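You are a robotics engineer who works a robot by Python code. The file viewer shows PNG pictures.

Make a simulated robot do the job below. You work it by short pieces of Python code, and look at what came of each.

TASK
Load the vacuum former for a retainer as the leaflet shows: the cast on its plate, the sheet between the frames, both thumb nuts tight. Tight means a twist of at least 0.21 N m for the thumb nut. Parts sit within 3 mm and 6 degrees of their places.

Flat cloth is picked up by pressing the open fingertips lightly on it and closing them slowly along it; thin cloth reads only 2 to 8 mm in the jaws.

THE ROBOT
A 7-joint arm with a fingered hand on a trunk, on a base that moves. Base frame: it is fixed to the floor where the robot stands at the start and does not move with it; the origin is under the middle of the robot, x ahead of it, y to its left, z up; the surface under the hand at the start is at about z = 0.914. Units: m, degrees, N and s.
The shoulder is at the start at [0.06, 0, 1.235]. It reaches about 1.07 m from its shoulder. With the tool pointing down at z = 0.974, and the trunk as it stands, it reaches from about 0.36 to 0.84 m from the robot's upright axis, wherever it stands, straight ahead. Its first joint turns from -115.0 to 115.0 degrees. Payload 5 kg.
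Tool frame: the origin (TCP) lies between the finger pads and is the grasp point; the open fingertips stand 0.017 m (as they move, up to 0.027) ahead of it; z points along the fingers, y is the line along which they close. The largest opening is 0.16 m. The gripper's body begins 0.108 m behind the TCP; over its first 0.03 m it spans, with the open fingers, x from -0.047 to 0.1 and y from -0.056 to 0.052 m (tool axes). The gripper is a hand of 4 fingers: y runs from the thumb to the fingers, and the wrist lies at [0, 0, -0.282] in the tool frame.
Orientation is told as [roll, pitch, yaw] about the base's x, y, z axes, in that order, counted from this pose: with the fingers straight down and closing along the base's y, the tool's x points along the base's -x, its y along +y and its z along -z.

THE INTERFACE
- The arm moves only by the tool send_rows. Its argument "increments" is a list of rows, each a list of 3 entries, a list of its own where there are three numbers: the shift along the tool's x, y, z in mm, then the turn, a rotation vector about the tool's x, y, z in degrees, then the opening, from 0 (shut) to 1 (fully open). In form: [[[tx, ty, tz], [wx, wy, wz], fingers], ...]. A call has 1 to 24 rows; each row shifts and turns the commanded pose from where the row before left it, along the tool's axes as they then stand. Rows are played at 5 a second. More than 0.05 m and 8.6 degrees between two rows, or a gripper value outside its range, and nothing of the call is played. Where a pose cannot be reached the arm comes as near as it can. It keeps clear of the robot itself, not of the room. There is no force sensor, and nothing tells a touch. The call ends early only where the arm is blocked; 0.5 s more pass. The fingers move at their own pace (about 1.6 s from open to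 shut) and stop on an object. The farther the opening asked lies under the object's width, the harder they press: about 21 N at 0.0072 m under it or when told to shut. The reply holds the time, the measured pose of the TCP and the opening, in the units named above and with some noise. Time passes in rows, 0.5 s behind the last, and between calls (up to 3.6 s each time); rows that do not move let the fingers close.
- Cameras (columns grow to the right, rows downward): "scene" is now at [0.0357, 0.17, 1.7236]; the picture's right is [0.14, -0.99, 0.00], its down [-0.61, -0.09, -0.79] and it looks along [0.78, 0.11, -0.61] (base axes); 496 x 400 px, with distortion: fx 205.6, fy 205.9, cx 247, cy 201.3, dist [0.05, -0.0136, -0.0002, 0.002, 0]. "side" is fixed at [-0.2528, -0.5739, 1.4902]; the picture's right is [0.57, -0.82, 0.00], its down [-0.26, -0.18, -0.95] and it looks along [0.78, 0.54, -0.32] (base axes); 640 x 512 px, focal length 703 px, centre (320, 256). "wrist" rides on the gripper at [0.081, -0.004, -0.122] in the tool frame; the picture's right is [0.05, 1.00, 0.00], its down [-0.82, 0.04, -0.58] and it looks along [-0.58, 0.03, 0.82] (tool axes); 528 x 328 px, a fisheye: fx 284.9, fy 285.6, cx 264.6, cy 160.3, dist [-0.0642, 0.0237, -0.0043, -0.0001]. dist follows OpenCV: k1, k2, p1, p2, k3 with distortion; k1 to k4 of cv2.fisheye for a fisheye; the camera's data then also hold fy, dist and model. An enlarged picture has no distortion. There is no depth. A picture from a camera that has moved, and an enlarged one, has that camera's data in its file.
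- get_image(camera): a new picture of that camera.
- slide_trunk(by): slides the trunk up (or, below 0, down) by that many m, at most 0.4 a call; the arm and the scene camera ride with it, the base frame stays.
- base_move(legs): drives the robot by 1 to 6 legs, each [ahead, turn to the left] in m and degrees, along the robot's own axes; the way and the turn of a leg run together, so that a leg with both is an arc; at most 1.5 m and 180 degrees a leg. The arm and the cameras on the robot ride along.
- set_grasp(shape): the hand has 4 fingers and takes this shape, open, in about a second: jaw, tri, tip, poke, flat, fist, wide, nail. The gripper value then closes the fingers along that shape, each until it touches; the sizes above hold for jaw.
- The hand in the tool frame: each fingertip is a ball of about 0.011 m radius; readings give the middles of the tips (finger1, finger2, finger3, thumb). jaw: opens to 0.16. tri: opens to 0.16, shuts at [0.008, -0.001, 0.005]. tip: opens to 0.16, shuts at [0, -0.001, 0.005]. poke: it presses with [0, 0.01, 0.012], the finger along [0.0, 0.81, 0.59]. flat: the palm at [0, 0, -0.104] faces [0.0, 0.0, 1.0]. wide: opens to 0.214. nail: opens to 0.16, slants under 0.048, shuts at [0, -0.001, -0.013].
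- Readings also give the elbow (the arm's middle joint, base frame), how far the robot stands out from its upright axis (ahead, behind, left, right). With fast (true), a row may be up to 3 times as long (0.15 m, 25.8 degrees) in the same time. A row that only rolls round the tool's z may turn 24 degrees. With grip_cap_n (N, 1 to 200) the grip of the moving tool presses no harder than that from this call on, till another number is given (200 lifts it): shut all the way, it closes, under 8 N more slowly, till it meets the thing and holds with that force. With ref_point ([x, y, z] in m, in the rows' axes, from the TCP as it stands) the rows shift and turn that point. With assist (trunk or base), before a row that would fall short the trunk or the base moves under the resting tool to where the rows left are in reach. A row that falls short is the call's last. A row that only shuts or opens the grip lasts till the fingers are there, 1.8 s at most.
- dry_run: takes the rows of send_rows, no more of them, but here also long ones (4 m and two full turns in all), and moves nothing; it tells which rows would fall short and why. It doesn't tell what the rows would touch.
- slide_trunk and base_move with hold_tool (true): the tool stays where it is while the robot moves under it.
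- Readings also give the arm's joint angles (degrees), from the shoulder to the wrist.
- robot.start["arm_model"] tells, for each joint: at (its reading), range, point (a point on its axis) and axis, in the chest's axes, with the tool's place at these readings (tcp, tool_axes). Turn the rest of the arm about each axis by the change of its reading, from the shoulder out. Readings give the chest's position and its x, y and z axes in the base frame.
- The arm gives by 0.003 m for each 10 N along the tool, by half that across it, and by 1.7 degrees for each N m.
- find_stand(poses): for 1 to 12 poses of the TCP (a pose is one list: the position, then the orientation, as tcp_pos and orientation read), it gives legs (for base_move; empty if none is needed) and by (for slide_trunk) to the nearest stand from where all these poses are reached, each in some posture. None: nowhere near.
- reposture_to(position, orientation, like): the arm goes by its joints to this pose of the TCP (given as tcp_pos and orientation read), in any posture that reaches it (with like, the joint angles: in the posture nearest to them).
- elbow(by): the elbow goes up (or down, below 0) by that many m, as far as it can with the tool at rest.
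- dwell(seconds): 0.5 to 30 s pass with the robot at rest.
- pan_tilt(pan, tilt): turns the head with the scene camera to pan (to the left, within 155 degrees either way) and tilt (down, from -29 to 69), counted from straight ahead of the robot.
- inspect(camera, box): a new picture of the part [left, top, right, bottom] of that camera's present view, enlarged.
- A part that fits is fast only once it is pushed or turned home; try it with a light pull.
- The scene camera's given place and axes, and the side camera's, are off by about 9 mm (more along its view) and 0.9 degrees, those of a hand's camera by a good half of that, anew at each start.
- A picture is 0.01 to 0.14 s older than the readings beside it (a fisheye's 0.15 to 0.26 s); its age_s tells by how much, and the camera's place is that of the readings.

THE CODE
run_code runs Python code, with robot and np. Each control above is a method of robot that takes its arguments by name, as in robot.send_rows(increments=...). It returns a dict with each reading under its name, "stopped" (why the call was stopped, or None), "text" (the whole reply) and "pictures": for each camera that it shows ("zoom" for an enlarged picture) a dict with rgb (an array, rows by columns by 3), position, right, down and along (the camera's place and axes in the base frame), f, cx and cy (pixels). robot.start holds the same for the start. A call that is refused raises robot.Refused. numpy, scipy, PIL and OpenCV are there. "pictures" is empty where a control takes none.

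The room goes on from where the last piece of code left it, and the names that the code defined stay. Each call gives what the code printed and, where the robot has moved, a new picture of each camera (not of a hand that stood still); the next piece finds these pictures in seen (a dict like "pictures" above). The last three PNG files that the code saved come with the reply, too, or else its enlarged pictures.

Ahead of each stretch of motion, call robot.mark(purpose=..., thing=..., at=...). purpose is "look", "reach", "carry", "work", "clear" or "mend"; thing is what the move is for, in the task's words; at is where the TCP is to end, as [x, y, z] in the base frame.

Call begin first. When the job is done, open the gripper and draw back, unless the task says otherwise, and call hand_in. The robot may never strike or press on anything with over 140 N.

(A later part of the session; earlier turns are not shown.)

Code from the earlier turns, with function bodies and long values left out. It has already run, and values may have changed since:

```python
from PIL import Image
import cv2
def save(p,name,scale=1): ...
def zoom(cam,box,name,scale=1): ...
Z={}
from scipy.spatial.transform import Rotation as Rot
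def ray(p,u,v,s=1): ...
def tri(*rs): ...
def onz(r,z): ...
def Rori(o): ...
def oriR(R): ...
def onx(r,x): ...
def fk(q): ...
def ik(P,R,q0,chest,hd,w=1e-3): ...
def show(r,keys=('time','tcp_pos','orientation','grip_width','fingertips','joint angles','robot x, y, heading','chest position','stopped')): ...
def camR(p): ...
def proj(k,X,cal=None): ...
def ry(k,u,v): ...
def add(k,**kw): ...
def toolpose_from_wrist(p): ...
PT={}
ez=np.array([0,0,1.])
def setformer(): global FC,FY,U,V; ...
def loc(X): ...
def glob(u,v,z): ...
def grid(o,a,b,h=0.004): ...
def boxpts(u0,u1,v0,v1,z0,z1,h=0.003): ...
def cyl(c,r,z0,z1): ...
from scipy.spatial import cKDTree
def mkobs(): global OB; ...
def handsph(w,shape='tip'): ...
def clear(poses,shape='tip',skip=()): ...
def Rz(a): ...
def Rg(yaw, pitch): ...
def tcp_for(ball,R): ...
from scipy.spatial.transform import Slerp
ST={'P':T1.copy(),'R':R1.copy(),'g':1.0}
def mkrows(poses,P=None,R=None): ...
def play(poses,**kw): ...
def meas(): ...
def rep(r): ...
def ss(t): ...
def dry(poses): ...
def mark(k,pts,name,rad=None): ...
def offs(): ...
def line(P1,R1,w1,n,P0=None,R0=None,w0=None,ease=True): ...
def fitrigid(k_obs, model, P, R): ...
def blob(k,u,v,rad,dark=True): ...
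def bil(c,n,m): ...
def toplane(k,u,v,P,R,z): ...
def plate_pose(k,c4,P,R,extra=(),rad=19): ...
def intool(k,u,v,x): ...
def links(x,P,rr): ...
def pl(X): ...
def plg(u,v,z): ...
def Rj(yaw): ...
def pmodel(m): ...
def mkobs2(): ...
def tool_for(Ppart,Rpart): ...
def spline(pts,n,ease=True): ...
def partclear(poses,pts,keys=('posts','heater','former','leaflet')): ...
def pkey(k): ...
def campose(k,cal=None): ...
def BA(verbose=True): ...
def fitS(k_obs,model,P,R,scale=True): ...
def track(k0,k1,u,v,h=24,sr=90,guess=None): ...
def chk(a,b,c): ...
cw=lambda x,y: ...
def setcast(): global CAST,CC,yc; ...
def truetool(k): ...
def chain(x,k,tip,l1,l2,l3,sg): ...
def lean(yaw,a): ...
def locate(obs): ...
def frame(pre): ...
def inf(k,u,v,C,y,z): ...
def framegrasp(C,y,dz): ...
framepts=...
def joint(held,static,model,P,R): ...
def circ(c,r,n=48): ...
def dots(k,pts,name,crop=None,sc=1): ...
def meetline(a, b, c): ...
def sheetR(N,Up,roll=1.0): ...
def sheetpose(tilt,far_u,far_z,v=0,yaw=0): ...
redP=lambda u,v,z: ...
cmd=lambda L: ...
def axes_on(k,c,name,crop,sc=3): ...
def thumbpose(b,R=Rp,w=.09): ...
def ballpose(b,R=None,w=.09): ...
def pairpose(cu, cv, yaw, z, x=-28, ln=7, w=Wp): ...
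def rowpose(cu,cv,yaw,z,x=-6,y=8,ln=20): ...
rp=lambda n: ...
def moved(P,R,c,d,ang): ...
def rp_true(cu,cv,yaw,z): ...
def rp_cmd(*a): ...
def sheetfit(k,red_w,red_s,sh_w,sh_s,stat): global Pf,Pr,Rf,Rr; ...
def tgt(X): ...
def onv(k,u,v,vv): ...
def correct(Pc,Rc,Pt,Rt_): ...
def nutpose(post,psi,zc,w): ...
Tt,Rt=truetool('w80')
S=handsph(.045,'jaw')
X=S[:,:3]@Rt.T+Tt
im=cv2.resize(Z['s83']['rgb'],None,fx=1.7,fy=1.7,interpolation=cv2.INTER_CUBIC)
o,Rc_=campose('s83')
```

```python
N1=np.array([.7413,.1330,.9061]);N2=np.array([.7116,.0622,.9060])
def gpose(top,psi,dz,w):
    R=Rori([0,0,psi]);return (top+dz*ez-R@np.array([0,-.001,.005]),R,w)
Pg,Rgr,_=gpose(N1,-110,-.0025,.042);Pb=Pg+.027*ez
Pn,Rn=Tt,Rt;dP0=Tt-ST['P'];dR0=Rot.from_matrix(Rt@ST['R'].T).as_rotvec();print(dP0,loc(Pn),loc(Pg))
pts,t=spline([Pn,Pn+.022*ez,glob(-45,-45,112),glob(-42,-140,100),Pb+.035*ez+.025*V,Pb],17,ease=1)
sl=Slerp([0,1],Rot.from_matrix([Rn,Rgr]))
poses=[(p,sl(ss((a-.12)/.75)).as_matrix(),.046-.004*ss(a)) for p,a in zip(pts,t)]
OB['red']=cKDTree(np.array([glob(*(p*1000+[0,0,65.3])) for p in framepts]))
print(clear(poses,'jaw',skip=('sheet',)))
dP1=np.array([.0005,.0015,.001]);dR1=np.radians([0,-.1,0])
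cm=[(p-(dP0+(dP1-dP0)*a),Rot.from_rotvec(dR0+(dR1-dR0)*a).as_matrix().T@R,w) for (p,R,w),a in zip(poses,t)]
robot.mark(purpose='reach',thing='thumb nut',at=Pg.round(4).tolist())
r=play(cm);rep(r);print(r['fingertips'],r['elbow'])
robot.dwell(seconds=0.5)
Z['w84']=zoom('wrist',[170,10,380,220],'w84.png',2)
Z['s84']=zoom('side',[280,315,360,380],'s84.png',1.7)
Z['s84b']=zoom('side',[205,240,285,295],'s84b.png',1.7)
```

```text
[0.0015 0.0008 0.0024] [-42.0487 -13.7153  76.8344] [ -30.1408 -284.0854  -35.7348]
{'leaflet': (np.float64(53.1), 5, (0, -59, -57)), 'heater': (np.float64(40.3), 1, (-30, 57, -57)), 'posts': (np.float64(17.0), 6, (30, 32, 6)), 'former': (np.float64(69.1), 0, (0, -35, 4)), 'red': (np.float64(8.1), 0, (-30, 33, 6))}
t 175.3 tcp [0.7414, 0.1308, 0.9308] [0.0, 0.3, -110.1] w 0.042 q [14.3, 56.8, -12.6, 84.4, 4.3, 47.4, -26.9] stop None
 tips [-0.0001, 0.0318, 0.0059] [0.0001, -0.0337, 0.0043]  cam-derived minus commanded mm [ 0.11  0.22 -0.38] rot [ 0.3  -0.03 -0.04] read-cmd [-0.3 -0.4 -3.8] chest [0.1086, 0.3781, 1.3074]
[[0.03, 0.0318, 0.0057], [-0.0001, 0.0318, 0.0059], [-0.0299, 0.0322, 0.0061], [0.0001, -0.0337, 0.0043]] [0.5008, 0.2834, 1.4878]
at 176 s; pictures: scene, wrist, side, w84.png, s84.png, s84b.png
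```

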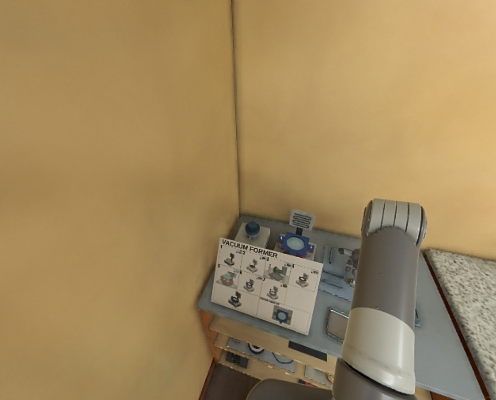

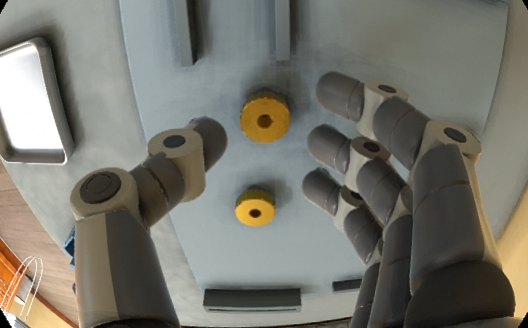

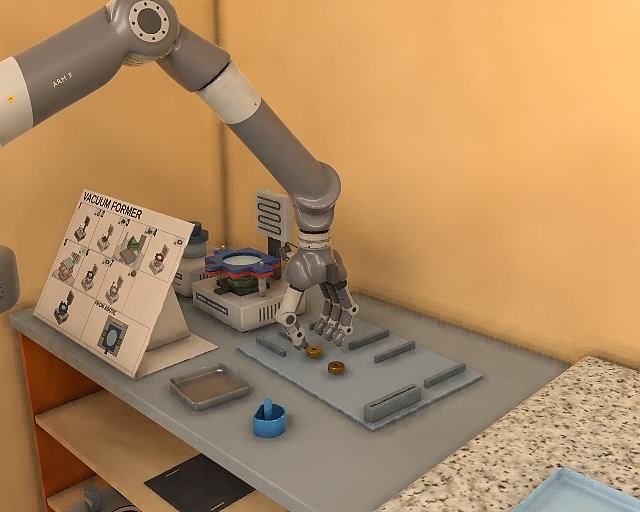

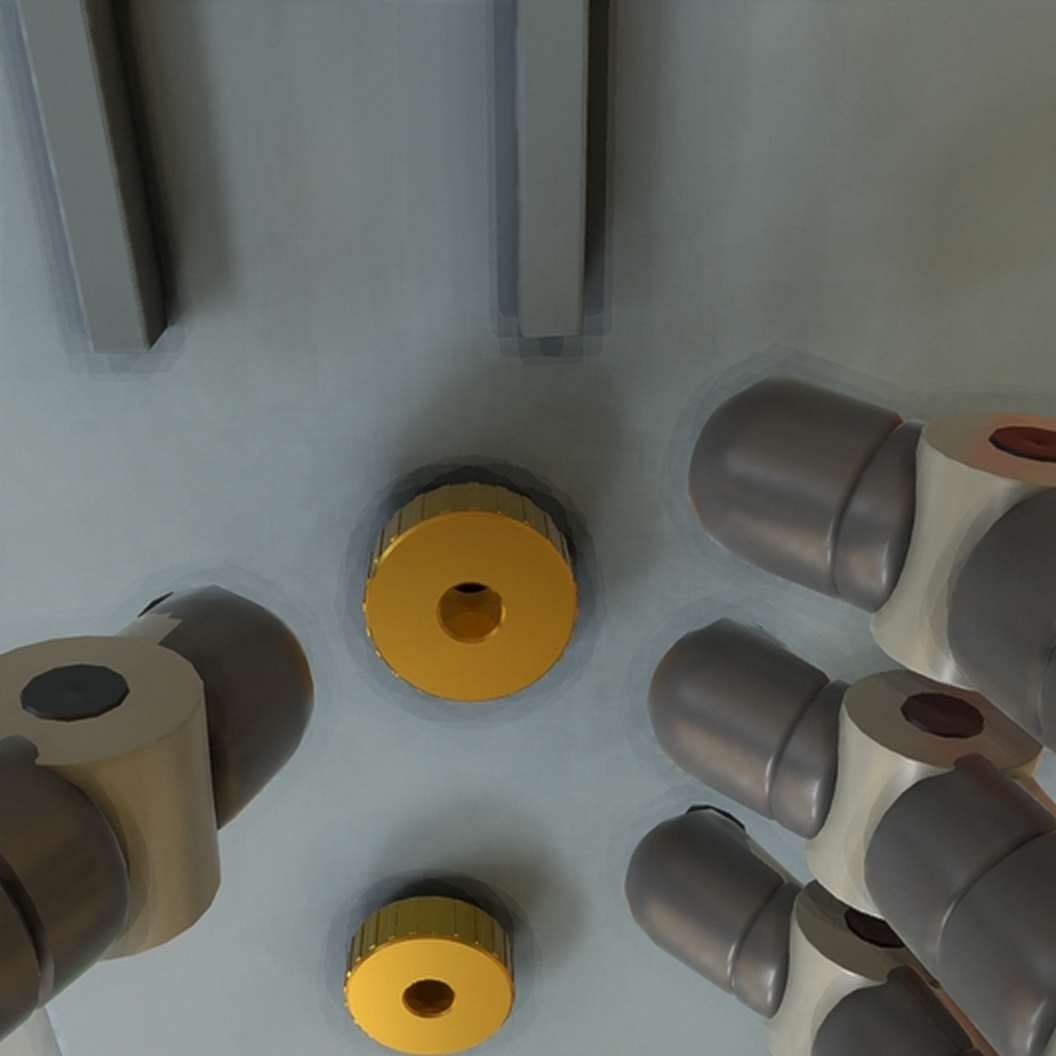

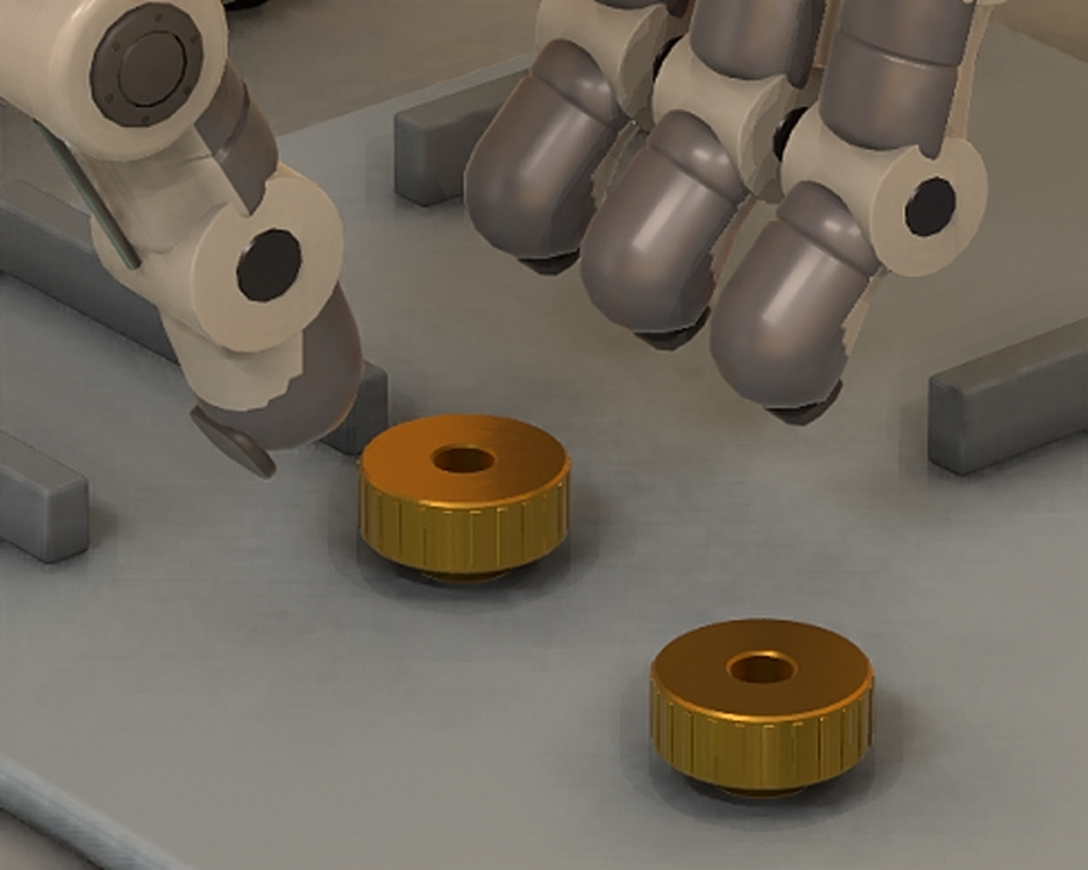

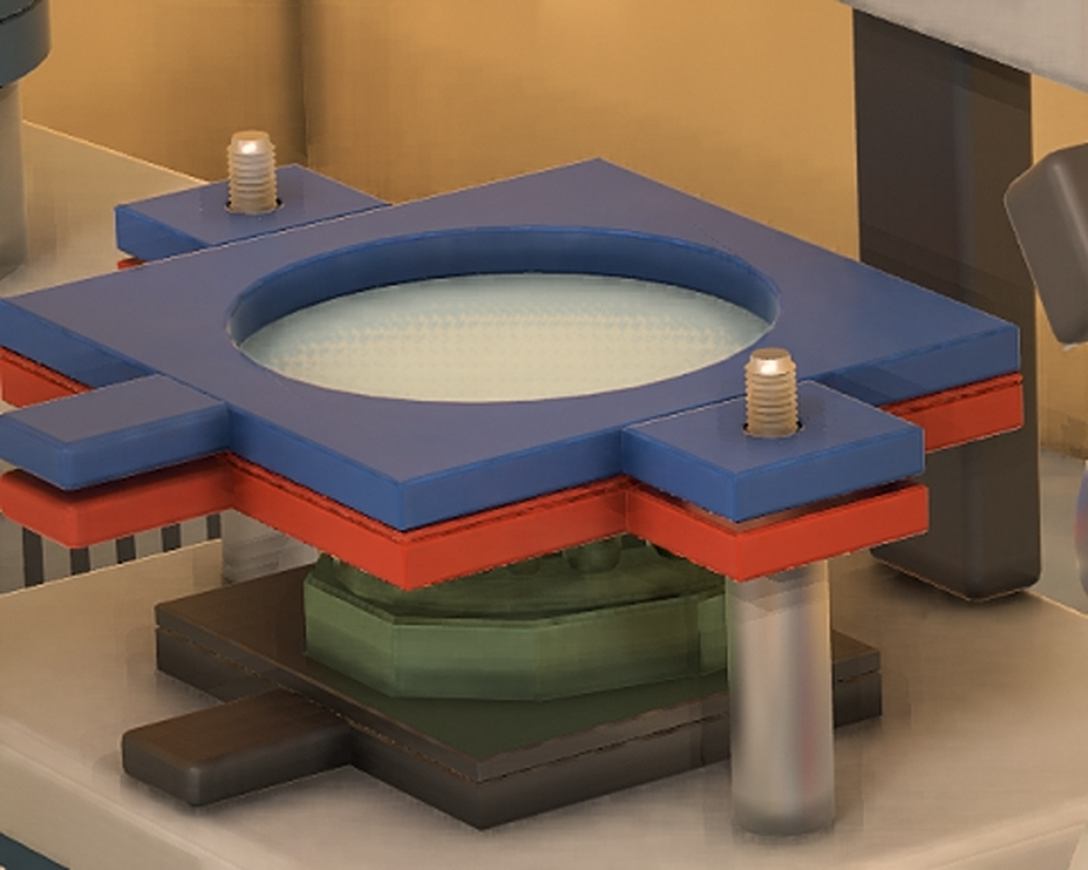

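```python
Tt,Rt=truetool('w84');B4=[Tt+Rt@np.array(f) for f in ([.03,.032,.006],[0,.032,.006],[-.03,.032,.006],[0,-.0337,.0043])]
print('before',Rt.T@(N1-Tt)*1000, proj('w84',N1),proj('w84',N2),proj('s84',N1))
locate([('w84',N1,471,611),('w84',N2,429,998)])
Tt,Rt=truetool('w84');B4=[Tt+Rt@np.array(f) for f in ([.03,.032,.006],[0,.032,.006],[-.03,.032,.006],[0,-.0337,.0043])]
print('nut in tool',Rt.T@(N1-Tt)*1000,'dP',(Tt-ST['P'])*1000,Rot.from_matrix(Rt@ST['R'].T).as_rotvec(degrees=True))
mark('s84',B4,'a.png',rad=.0106);dots('w84',circ(N1,.015)+circ(N1,.0045)+circ(N2,.015),'b.png',crop=(300,450,650,1056),sc=1.5)
```

```text
before [ 0.8956 -0.9481 28.5001] [471.5205 598.9285] [430.1585 987.3102] [465.7925 457.4693]
locate [ 0.  -1.4  0.3  1.9  0.7 -0.9] [-0.1 -0.   0.1 -0.1]
nut in tool [-0.3782 -0.9842 27.2809] dP [ 0.6075  1.7015 -1.2192] [ 0.3367 -0.1146  0.0522]
at 176 s; pictures: a.png, b.png
```

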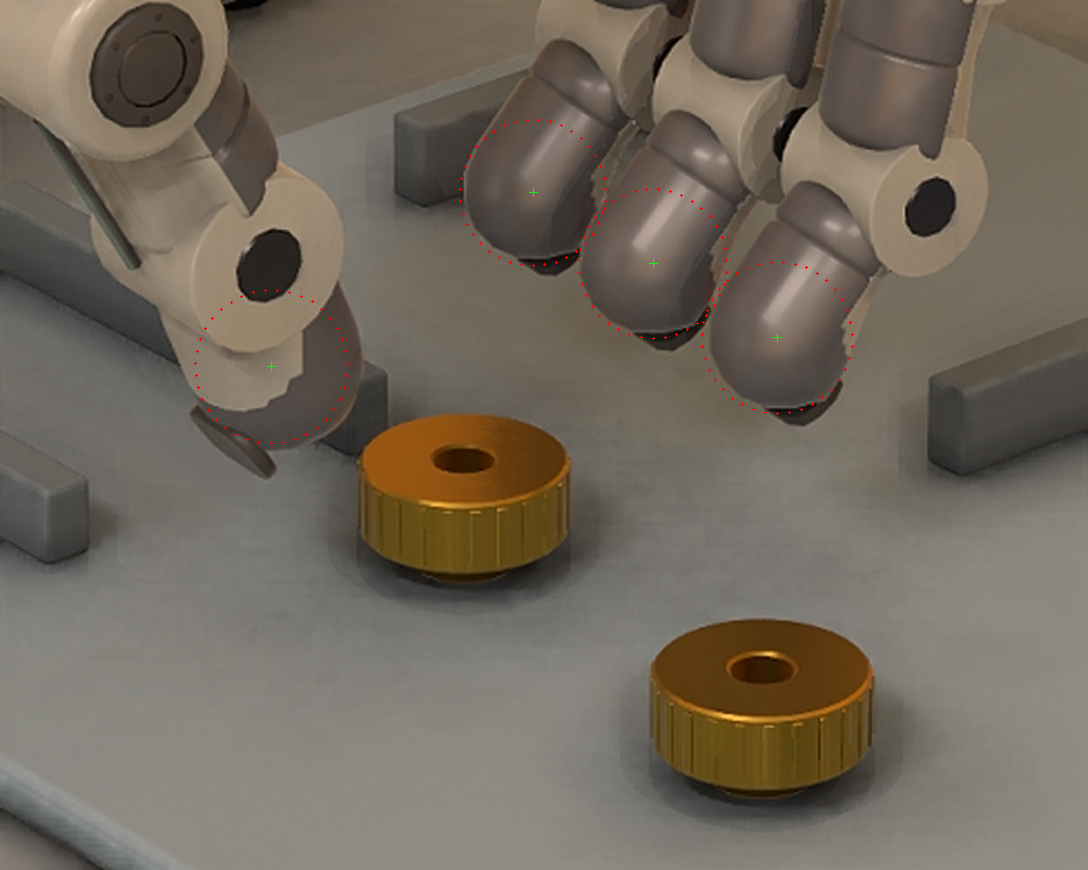

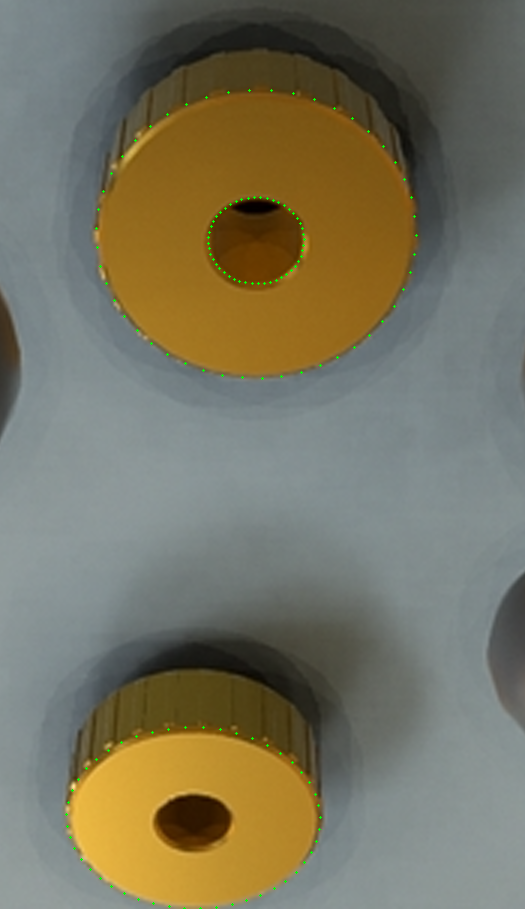

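```python
P0=ST['P'].copy();R0=ST['R'].copy()
P1=P0+Rt@np.array([-.0001,0,0])-.0246*ez
WC=.025
r=play(line(P1,R0,.042,4)+[(P1,R0,WC),(P1,R0,WC)]);rep(r);print(r['fingertips'])
robot.dwell(seconds=0.5)
Z['w85']=zoom('wrist',[170,40,380,250],'w85.png',2)
Z['s85']=zoom('side',[290,328,345,372],'s85.png',1.7)
```

```text
t 178.4 tcp [0.7415, 0.1312, 0.9105] [0.1, 0.2, -110.0] w 0.0252 q [14.7, 59.2, -12.1, 83.3, 5.0, 45.7, -26.5] stop None
 tips [0.0001, 0.0262, 0.0065] [0.0009, -0.023, 0.0033]  cam-derived minus commanded mm [1.18 0.82 1.82] rot [ 0.15 -0.04 -0.11] read-cmd [-0.2  0.1  0.5] chest [0.1085, 0.3783, 1.3074]
[[0.0298, 0.0202, 0.0051], [0.0001, 0.0262, 0.0065], [-0.03, 0.0206, 0.0048], [0.0009, -0.023, 0.0033]]
at 179 s; pictures: scene, wrist, side, w85.png, s85.png
```

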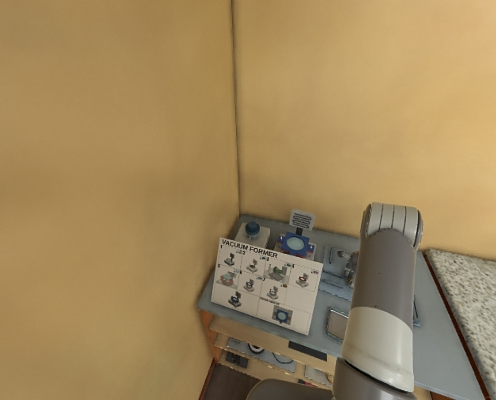

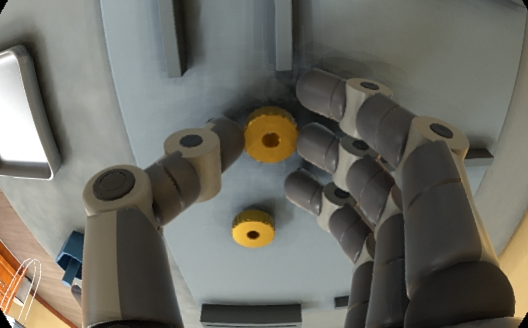

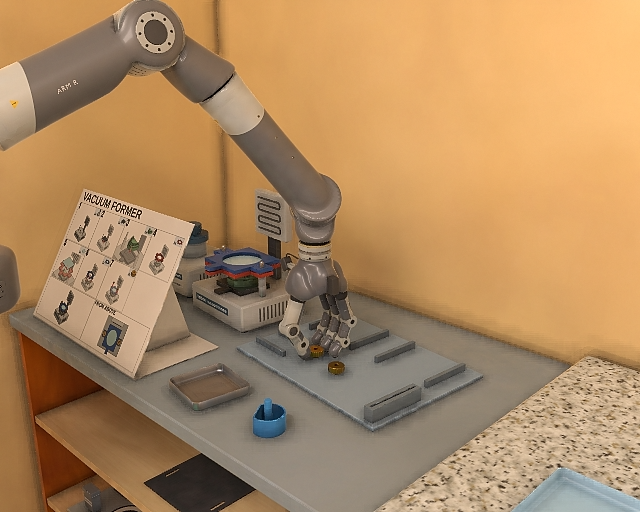

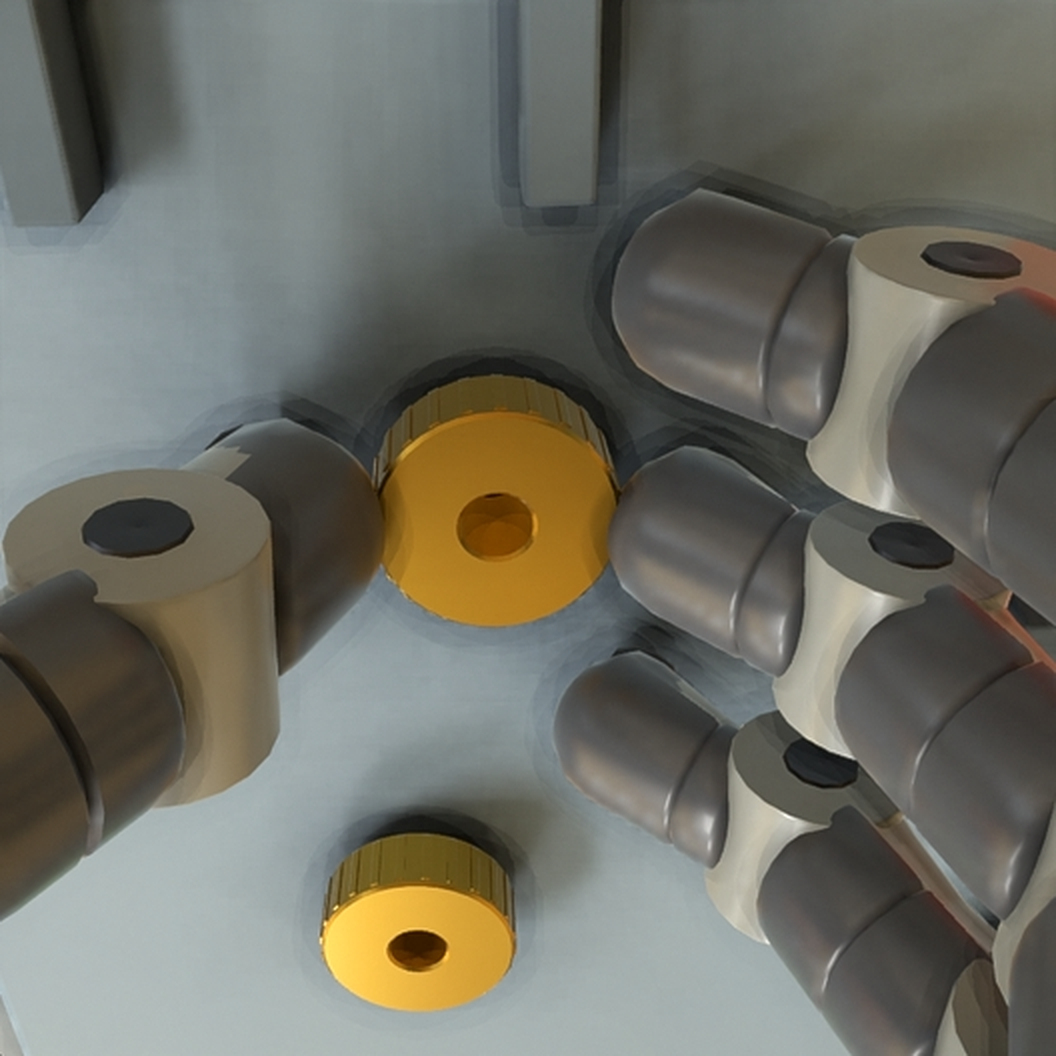

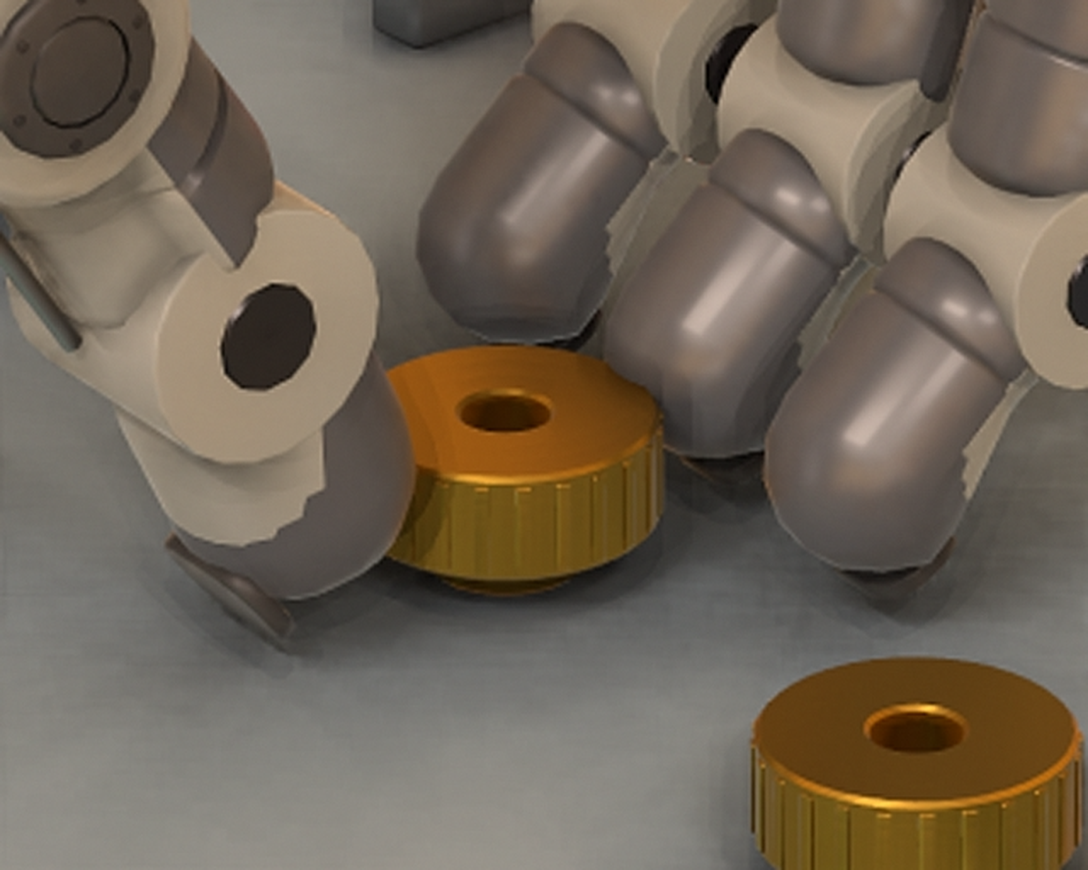

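```python
locate([('w85',N2,417,950)])
Tt,Rt=truetool('w85')
Nc,e=tri(ry('w85',497,526),ry('s85',505,410));print(Nc,e,'in tool',Rt.T@(Nc-Tt)*1000)
B4=[Tt+Rt@np.array(f) for f in r['fingertips']]
print([(round((b[2]-Nc[2])*1000,1)) for b in B4],'dP',(Tt-ST['P'])*1000)
mark('s85',B4,'a.png',rad=.0106);dots('w85',circ(Nc,.015)+circ(Nc,.0045),'b.png',crop=(300,350,700,700),sc=2)
```

```text
locate [ 0.3 -0.6  0.2  0.8  0.4 -0.1] [ 0. -0.]
[0.745  0.1319 0.906 ] [np.float64(0.5), np.float64(0.5)] in tool [0.228  1.4775 5.3278]
[np.float64(0.3), np.float64(-1.2), np.float64(0.4), np.float64(2.1)] dP [1.8012 1.0791 1.3656]
at 179 s; pictures: a.png, b.png
```

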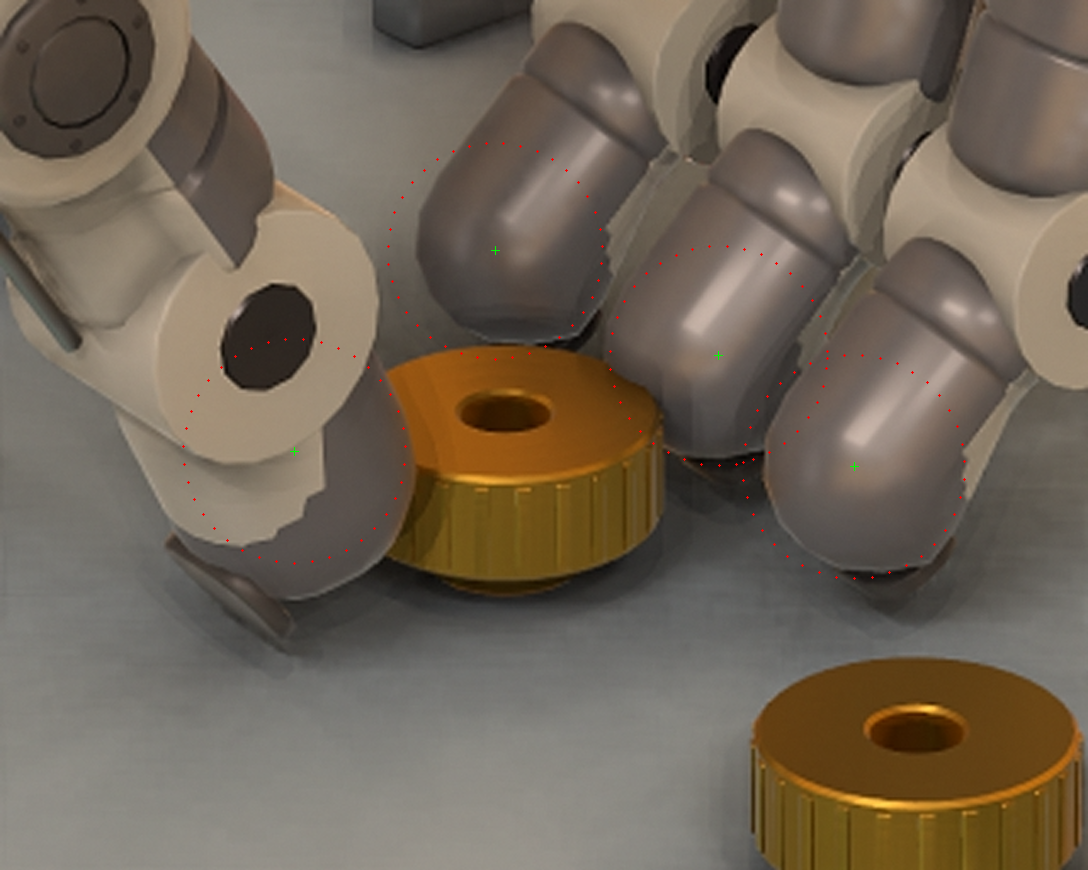

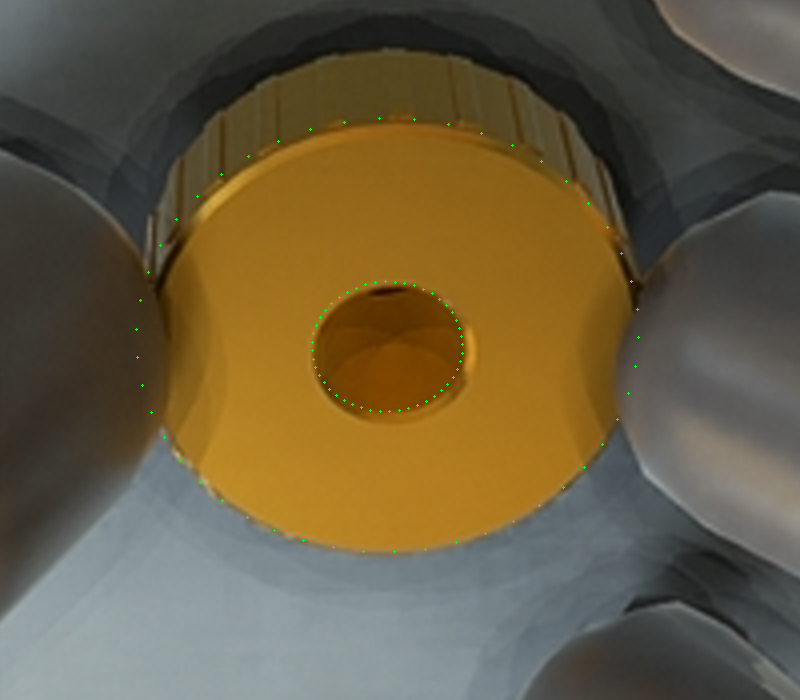

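```python
robot.mark(purpose='carry',thing='thumb nut',at=(PT['postR']+.018*ez).round(4).tolist())
P0=ST['P'].copy();R0=ST['R'].copy()
r=play([(P0+ez*h,R0,WC) for h in (.001,.003,.008,.016,.024)],grip_cap_n=5);rep(r);print(r['fingertips'])
robot.dwell(seconds=0.5)
Z['w86']=zoom('wrist',[170,40,380,250],'w86.png',2)
Z['s86']=zoom('side',[290,318,345,362],'s86.png',1.7)
```

```text
t 180.4 tcp [0.7427, 0.1331, 0.931] [0.1, 0.2, -110.0] w 0.0265 q [14.3, 56.9, -12.6, 84.2, 4.1, 47.5, -26.8] stop None
 tips [0.0003, 0.025, 0.0057] [0.0007, -0.0247, 0.0037]  cam-derived minus commanded mm [ 1.68 -0.3   0.27] rot [ 0.15 -0.15 -0.06] read-cmd [ 1.  2. -3.] chest [0.1086, 0.3784, 1.3074]
[[0.0302, 0.0233, 0.0063], [0.0003, 0.025, 0.0057], [-0.0297, 0.0227, 0.0065], [0.0007, -0.0247, 0.0037]]
at 181 s; pictures: scene, wrist, side, w86.png, s86.png
```

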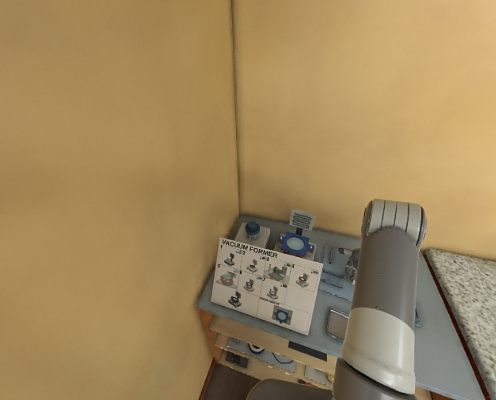

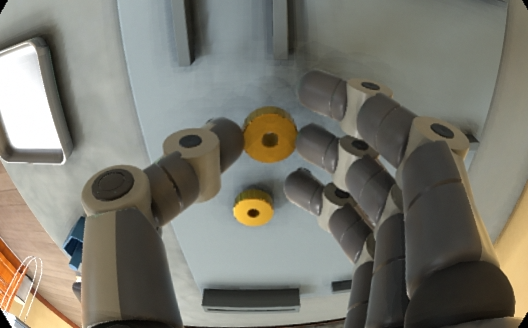

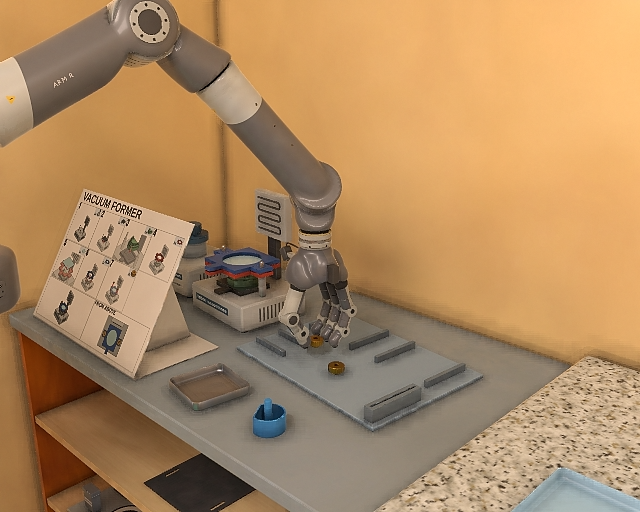

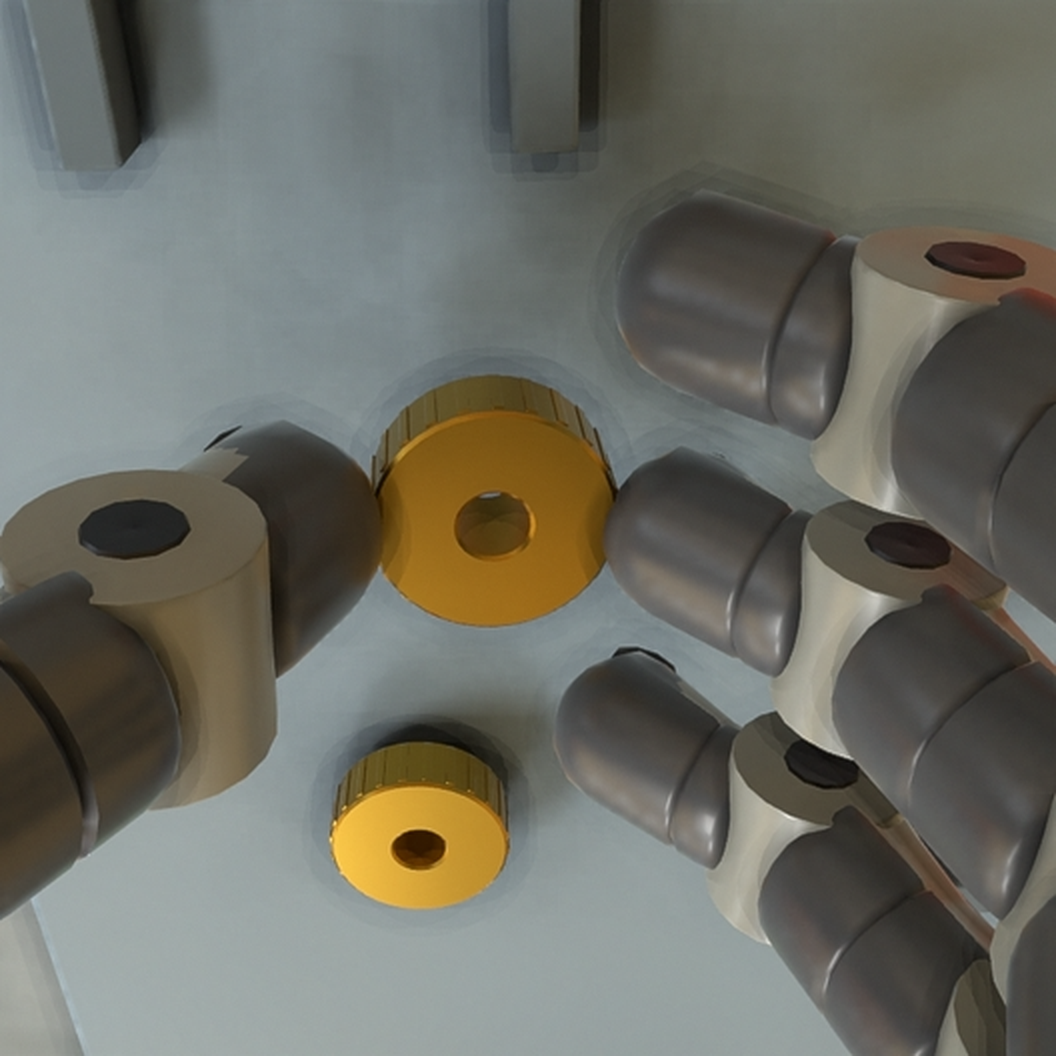

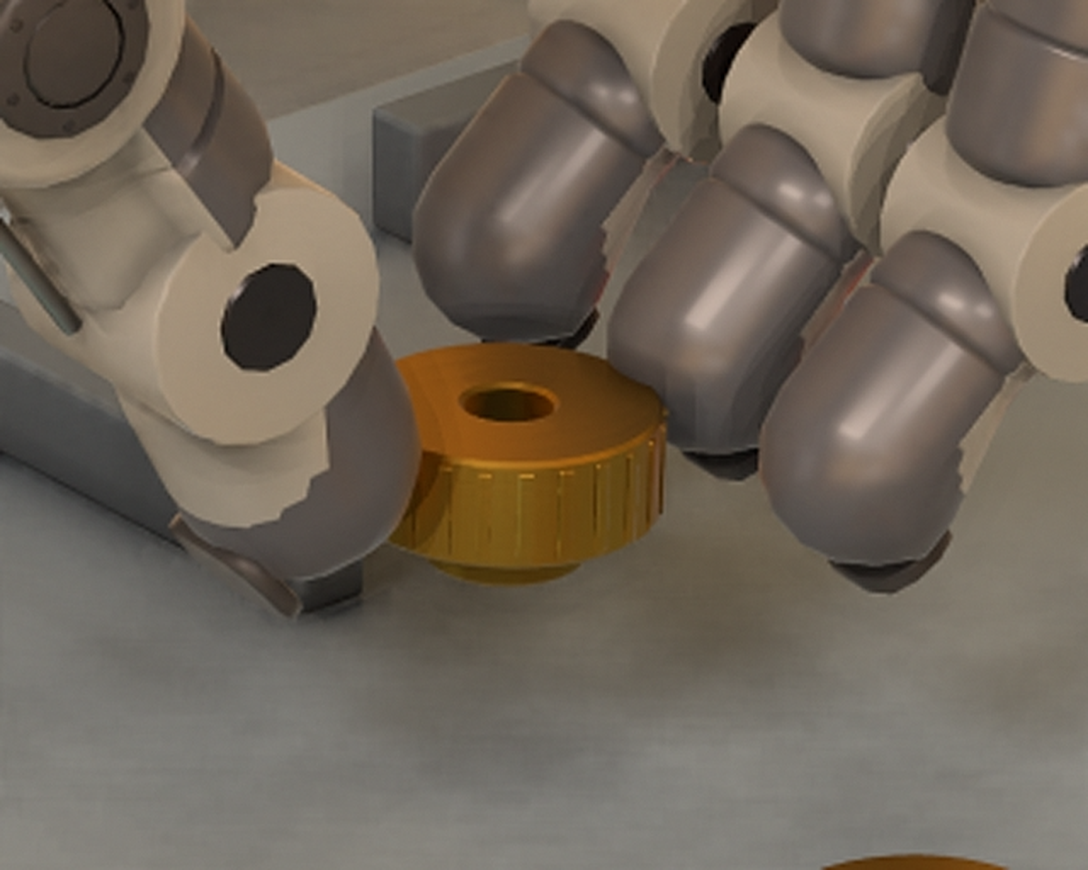

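```python
import inspect as _i
dP=np.array([0.0012,0.0005,0.002]);dR=Rot.from_rotvec([.23,-.05,0],degrees=True).as_matrix()
NT=np.array([0.2,1.2,5.3])/1000
def npose(post,psi,ztop,w,nt=None,off=(0,0)):
    nt=NT if nt is None else nt
    R=Rori([0,0,psi]);c=PT[post].copy();c[2]=FC[2]+ztop/1000;c[:2]+=np.array(off)/1000
    return (c-R@nt,R,w)
H=cmd([npose('postR',55,77.3+16.2+6,WC)])[0]
P0=ST['P'];print(H[0])
pts=[P0,P0+[0.002,0.005,0.045],[0.765,0.19,1.045],[0.805,0.28,1.068],H[0]+[-0.002,-0.005,0.008],H[0]]
n=26
Ps,t=spline(pts,n,1)
rv=Rot.from_matrix(H[1]@ST['R'].T).as_rotvec()
print(np.degrees(rv))
# trapezoid turn profile
v=np.array([.35,.7]+[1]*(n-7)+[.8,.55,.3,.1,0]);s=np.cumsum(v)/v.sum()
L=[(Ps[i],Rot.from_rotvec(rv*s[i]).as_matrix()@ST['R'],WC) for i in range(n)]
dry(L);print(clear(L,'jaw',skip=('sheet',)))
for i in range(0,n,2): print(i,L[i][0].round(3),loc(L[i][0]).round(0),np.round(oriR(L[i][1]),0))
for psi in [65,55,45,0,-20,-32,-40]:
    print(psi,clear([npose('postR',psi,82,0.025),npose('postR',psi,82,0.044)],'jaw',skip=('sheet',)))
```

```text
[0.8261 0.3267 1.0471]
[  0.1724   0.3217 164.9994]
max step 15.535048792971331 7.56881627799222 26
every row is in reach
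fingertips at the last pose, as now bent (base frame): [[0.79, 0.316, 1.042], [0.806, 0.342, 1.041], [0.825, 0.365, 1.042], [0.847, 0.313, 1.044]]
{'leaflet': (np.float64(98.1), 18, (30, 52, -54)), 'heater': (np.float64(23.1), 25, (-26, -34, -125)), 'posts': (np.float64(15.8), 25, (0, 22, 6)), 'former': (np.float64(85.7), 25, (-30, 22, 6)), 'red': (np.float64(20.4), 25, (-30, 22, 6))}
0 [0.742 0.131 0.939] [ -30. -286.   -5.] [  -0.   -0. -107.]
2 [0.742 0.132 0.954] [ -30. -285.    9.] [ -0.  -0. -94.]
4 [0.743 0.135 0.972] [ -30. -282.   28.] [ -0.  -0. -79.]
6 [0.746 0.141 0.993] [ -29. -275.   49.] [ -0.   0. -64.]
8 [0.751 0.156 1.016] [ -27. -259.   72.] [ -0.   0. -49.]
10 [0.76  0.177 1.037] [ -25. -236.   93.] [ -0.   0. -34.]
12 [0.769 0.2   1.049] [ -22. -212.  105.] [ -0.   0. -19.]
14 [0.78  0.225 1.059] [ -18. -185.  114.] [-0.  0. -4.]
16 [0.792 0.252 1.065] [ -13. -156.  121.] [-0.  0. 11.]
18 [0.803 0.276 1.068] [  -9. -129.  124.] [-0.  0. 27.]
20 [0.813 0.298 1.066] [  -5. -106.  121.] [-0.  0. 42.]
22 [0.821 0.315 1.059] [ -1. -87. 115.] [-0.  0. 52.]
24 [0.825 0.324 1.052] [ -0. -77. 107.] [-0.  0. 55.]
65 {'leaflet': (np.float64(99.9), 1, (30, 57, -56)), 'heater': (np.float64(14.4), 1, (0, -59, -57)), 'posts': (np.float64(6.8), 0, (0, 22, 6)), 'former': (np.float64(70.3), 0, (0, 22, 6)), 'red': (np.float64(5.0), 0, (-30, 22, 6))}
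55 {'leaflet': (np.float64(98.4), 1, (30, 57, -56)), 'heater': (np.float64(15.0), 0, (-26, -34, -125)), 'posts': (np.float64(6.9), 0, (0, 22, 6)), 'former': (np.float64(70.3), 0, (-30, 22, 6)), 'red': (np.float64(5.0), 0, (-30, 22, 6))}
45 {'leaflet': (np.float64(98.8), 1, (30, 57, -56)), 'heater': (np.float64(15.2), 1, (-26, -34, -125)), 'posts': (np.float64(6.8), 0, (0, 22, 6)), 'former': (np.float64(70.3), 0, (0, 22, 6)), 'red': (np.float64(5.0), 1, (0, 32, 6))}
0 {'leaflet': (np.float64(84.2), 1, (86, -4, -128)), 'heater': (np.float64(31.8), 1, (-26, -2, -125)), 'posts': (np.float64(6.8), 0, (0, 22, 6)), 'former': (np.float64(70.3), 0, (0, 22, 6)), 'red': (np.float64(5.0), 0, (0, 22, 6))}
-20 {'leaflet': (np.float64(82.5), 0, (86, -4, -128)), 'heater': (np.float64(22.2), 1, (-30, 57, -56)), 'posts': (np.float64(6.8), 0, (0, 22, 6)), 'former': (np.float64(70.3), 0, (30, 22, 6)), 'red': (np.float64(5.0), 0, (0, 22, 6))}
-32 {'leaflet': (np.float64(86.5), 1, (86, -4, -128)), 'heater': (np.float64(12.0), 1, (-30, 57, -56)), 'posts': (np.float64(6.9), 0, (0, 22, 6)), 'former': (np.float64(70.3), 0, (0, 22, 6)), 'red': (np.float64(5.0), 0, (30, 22, 6))}
-40 {'leaflet': (np.float64(91.1), 1, (86, -4, -128)), 'heater': (np.float64(6.2), 1, (-30, 57, -56)), 'posts': (np.float64(6.8), 0, (0, 22, 6)), 'former': (np.float64(70.3), 0, (30, 22, 6)), 'red': (np.float64(5.0), 1, (-30, 32, 6))}
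at 181 s; pictures: scene, wrist, side
```

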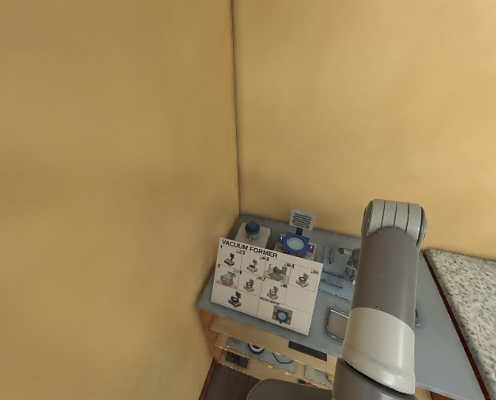

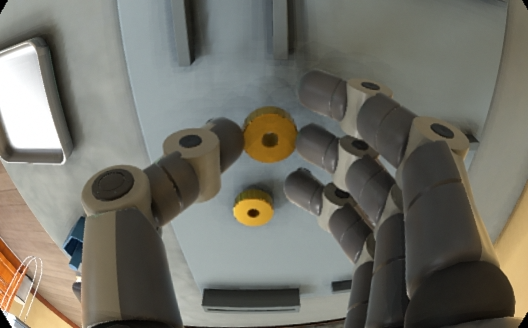

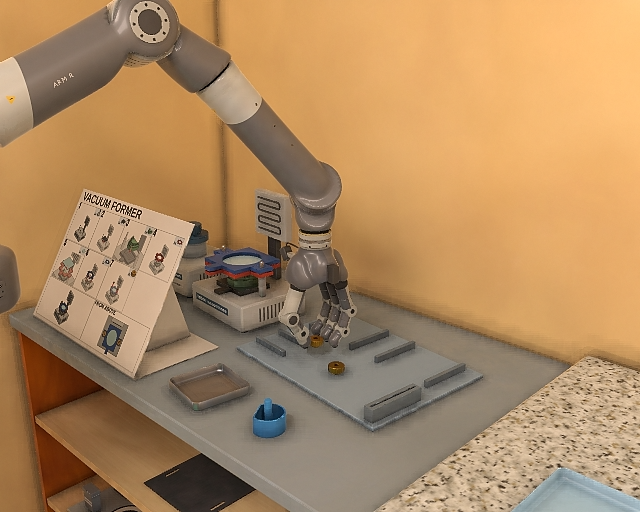

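```python
n=24
Ps,t=spline(pts,n,1)
v=np.array([.4,.8]+[1]*(n-6)+[.75,.45,.2,0]);s=np.cumsum(v)/v.sum()
L=[(Ps[i],Rot.from_rotvec(rv*s[i]).as_matrix()@ST['R'],WC) for i in range(n)]
dry(L)
robot.mark(purpose='carry',thing='thumb nut',at=H[0].round(3).tolist())
r=play(L);rep(r)
Z['s87']=zoom('side',[240,230,290,270],'s87.png',1.7)
Z['c87']=zoom('scene',[286,228,322,258],'c87.png',2)
Z['w87']=zoom('wrist',[170,40,380,250],'w87.png',2)
```

```text
max step 16.702745223465513 8.009717241576011 24
every row is in reach
fingertips at the last pose, as now bent (base frame): [[0.79, 0.316, 1.042], [0.806, 0.342, 1.041], [0.825, 0.365, 1.042], [0.846, 0.313, 1.044]]
t 186.1 tcp [0.8271, 0.3286, 1.048] [-0.2, 0.0, 55.1] w 0.0253 q [17.3, 51.2, 21.8, 77.1, -38.2, 65.1, -154.5] stop None
 tips [0.0003, 0.025, 0.0072] [0.0007, -0.0247, 0.0037]  cam-derived minus commanded mm [2.66 1.06 2.44] rot [ 0.1  -0.35  0.09] read-cmd [1.  1.9 0.9] chest [0.1089, 0.3785, 1.3071]
at 186 s; pictures: scene, wrist, side, s87.png, c87.png, w87.png
```

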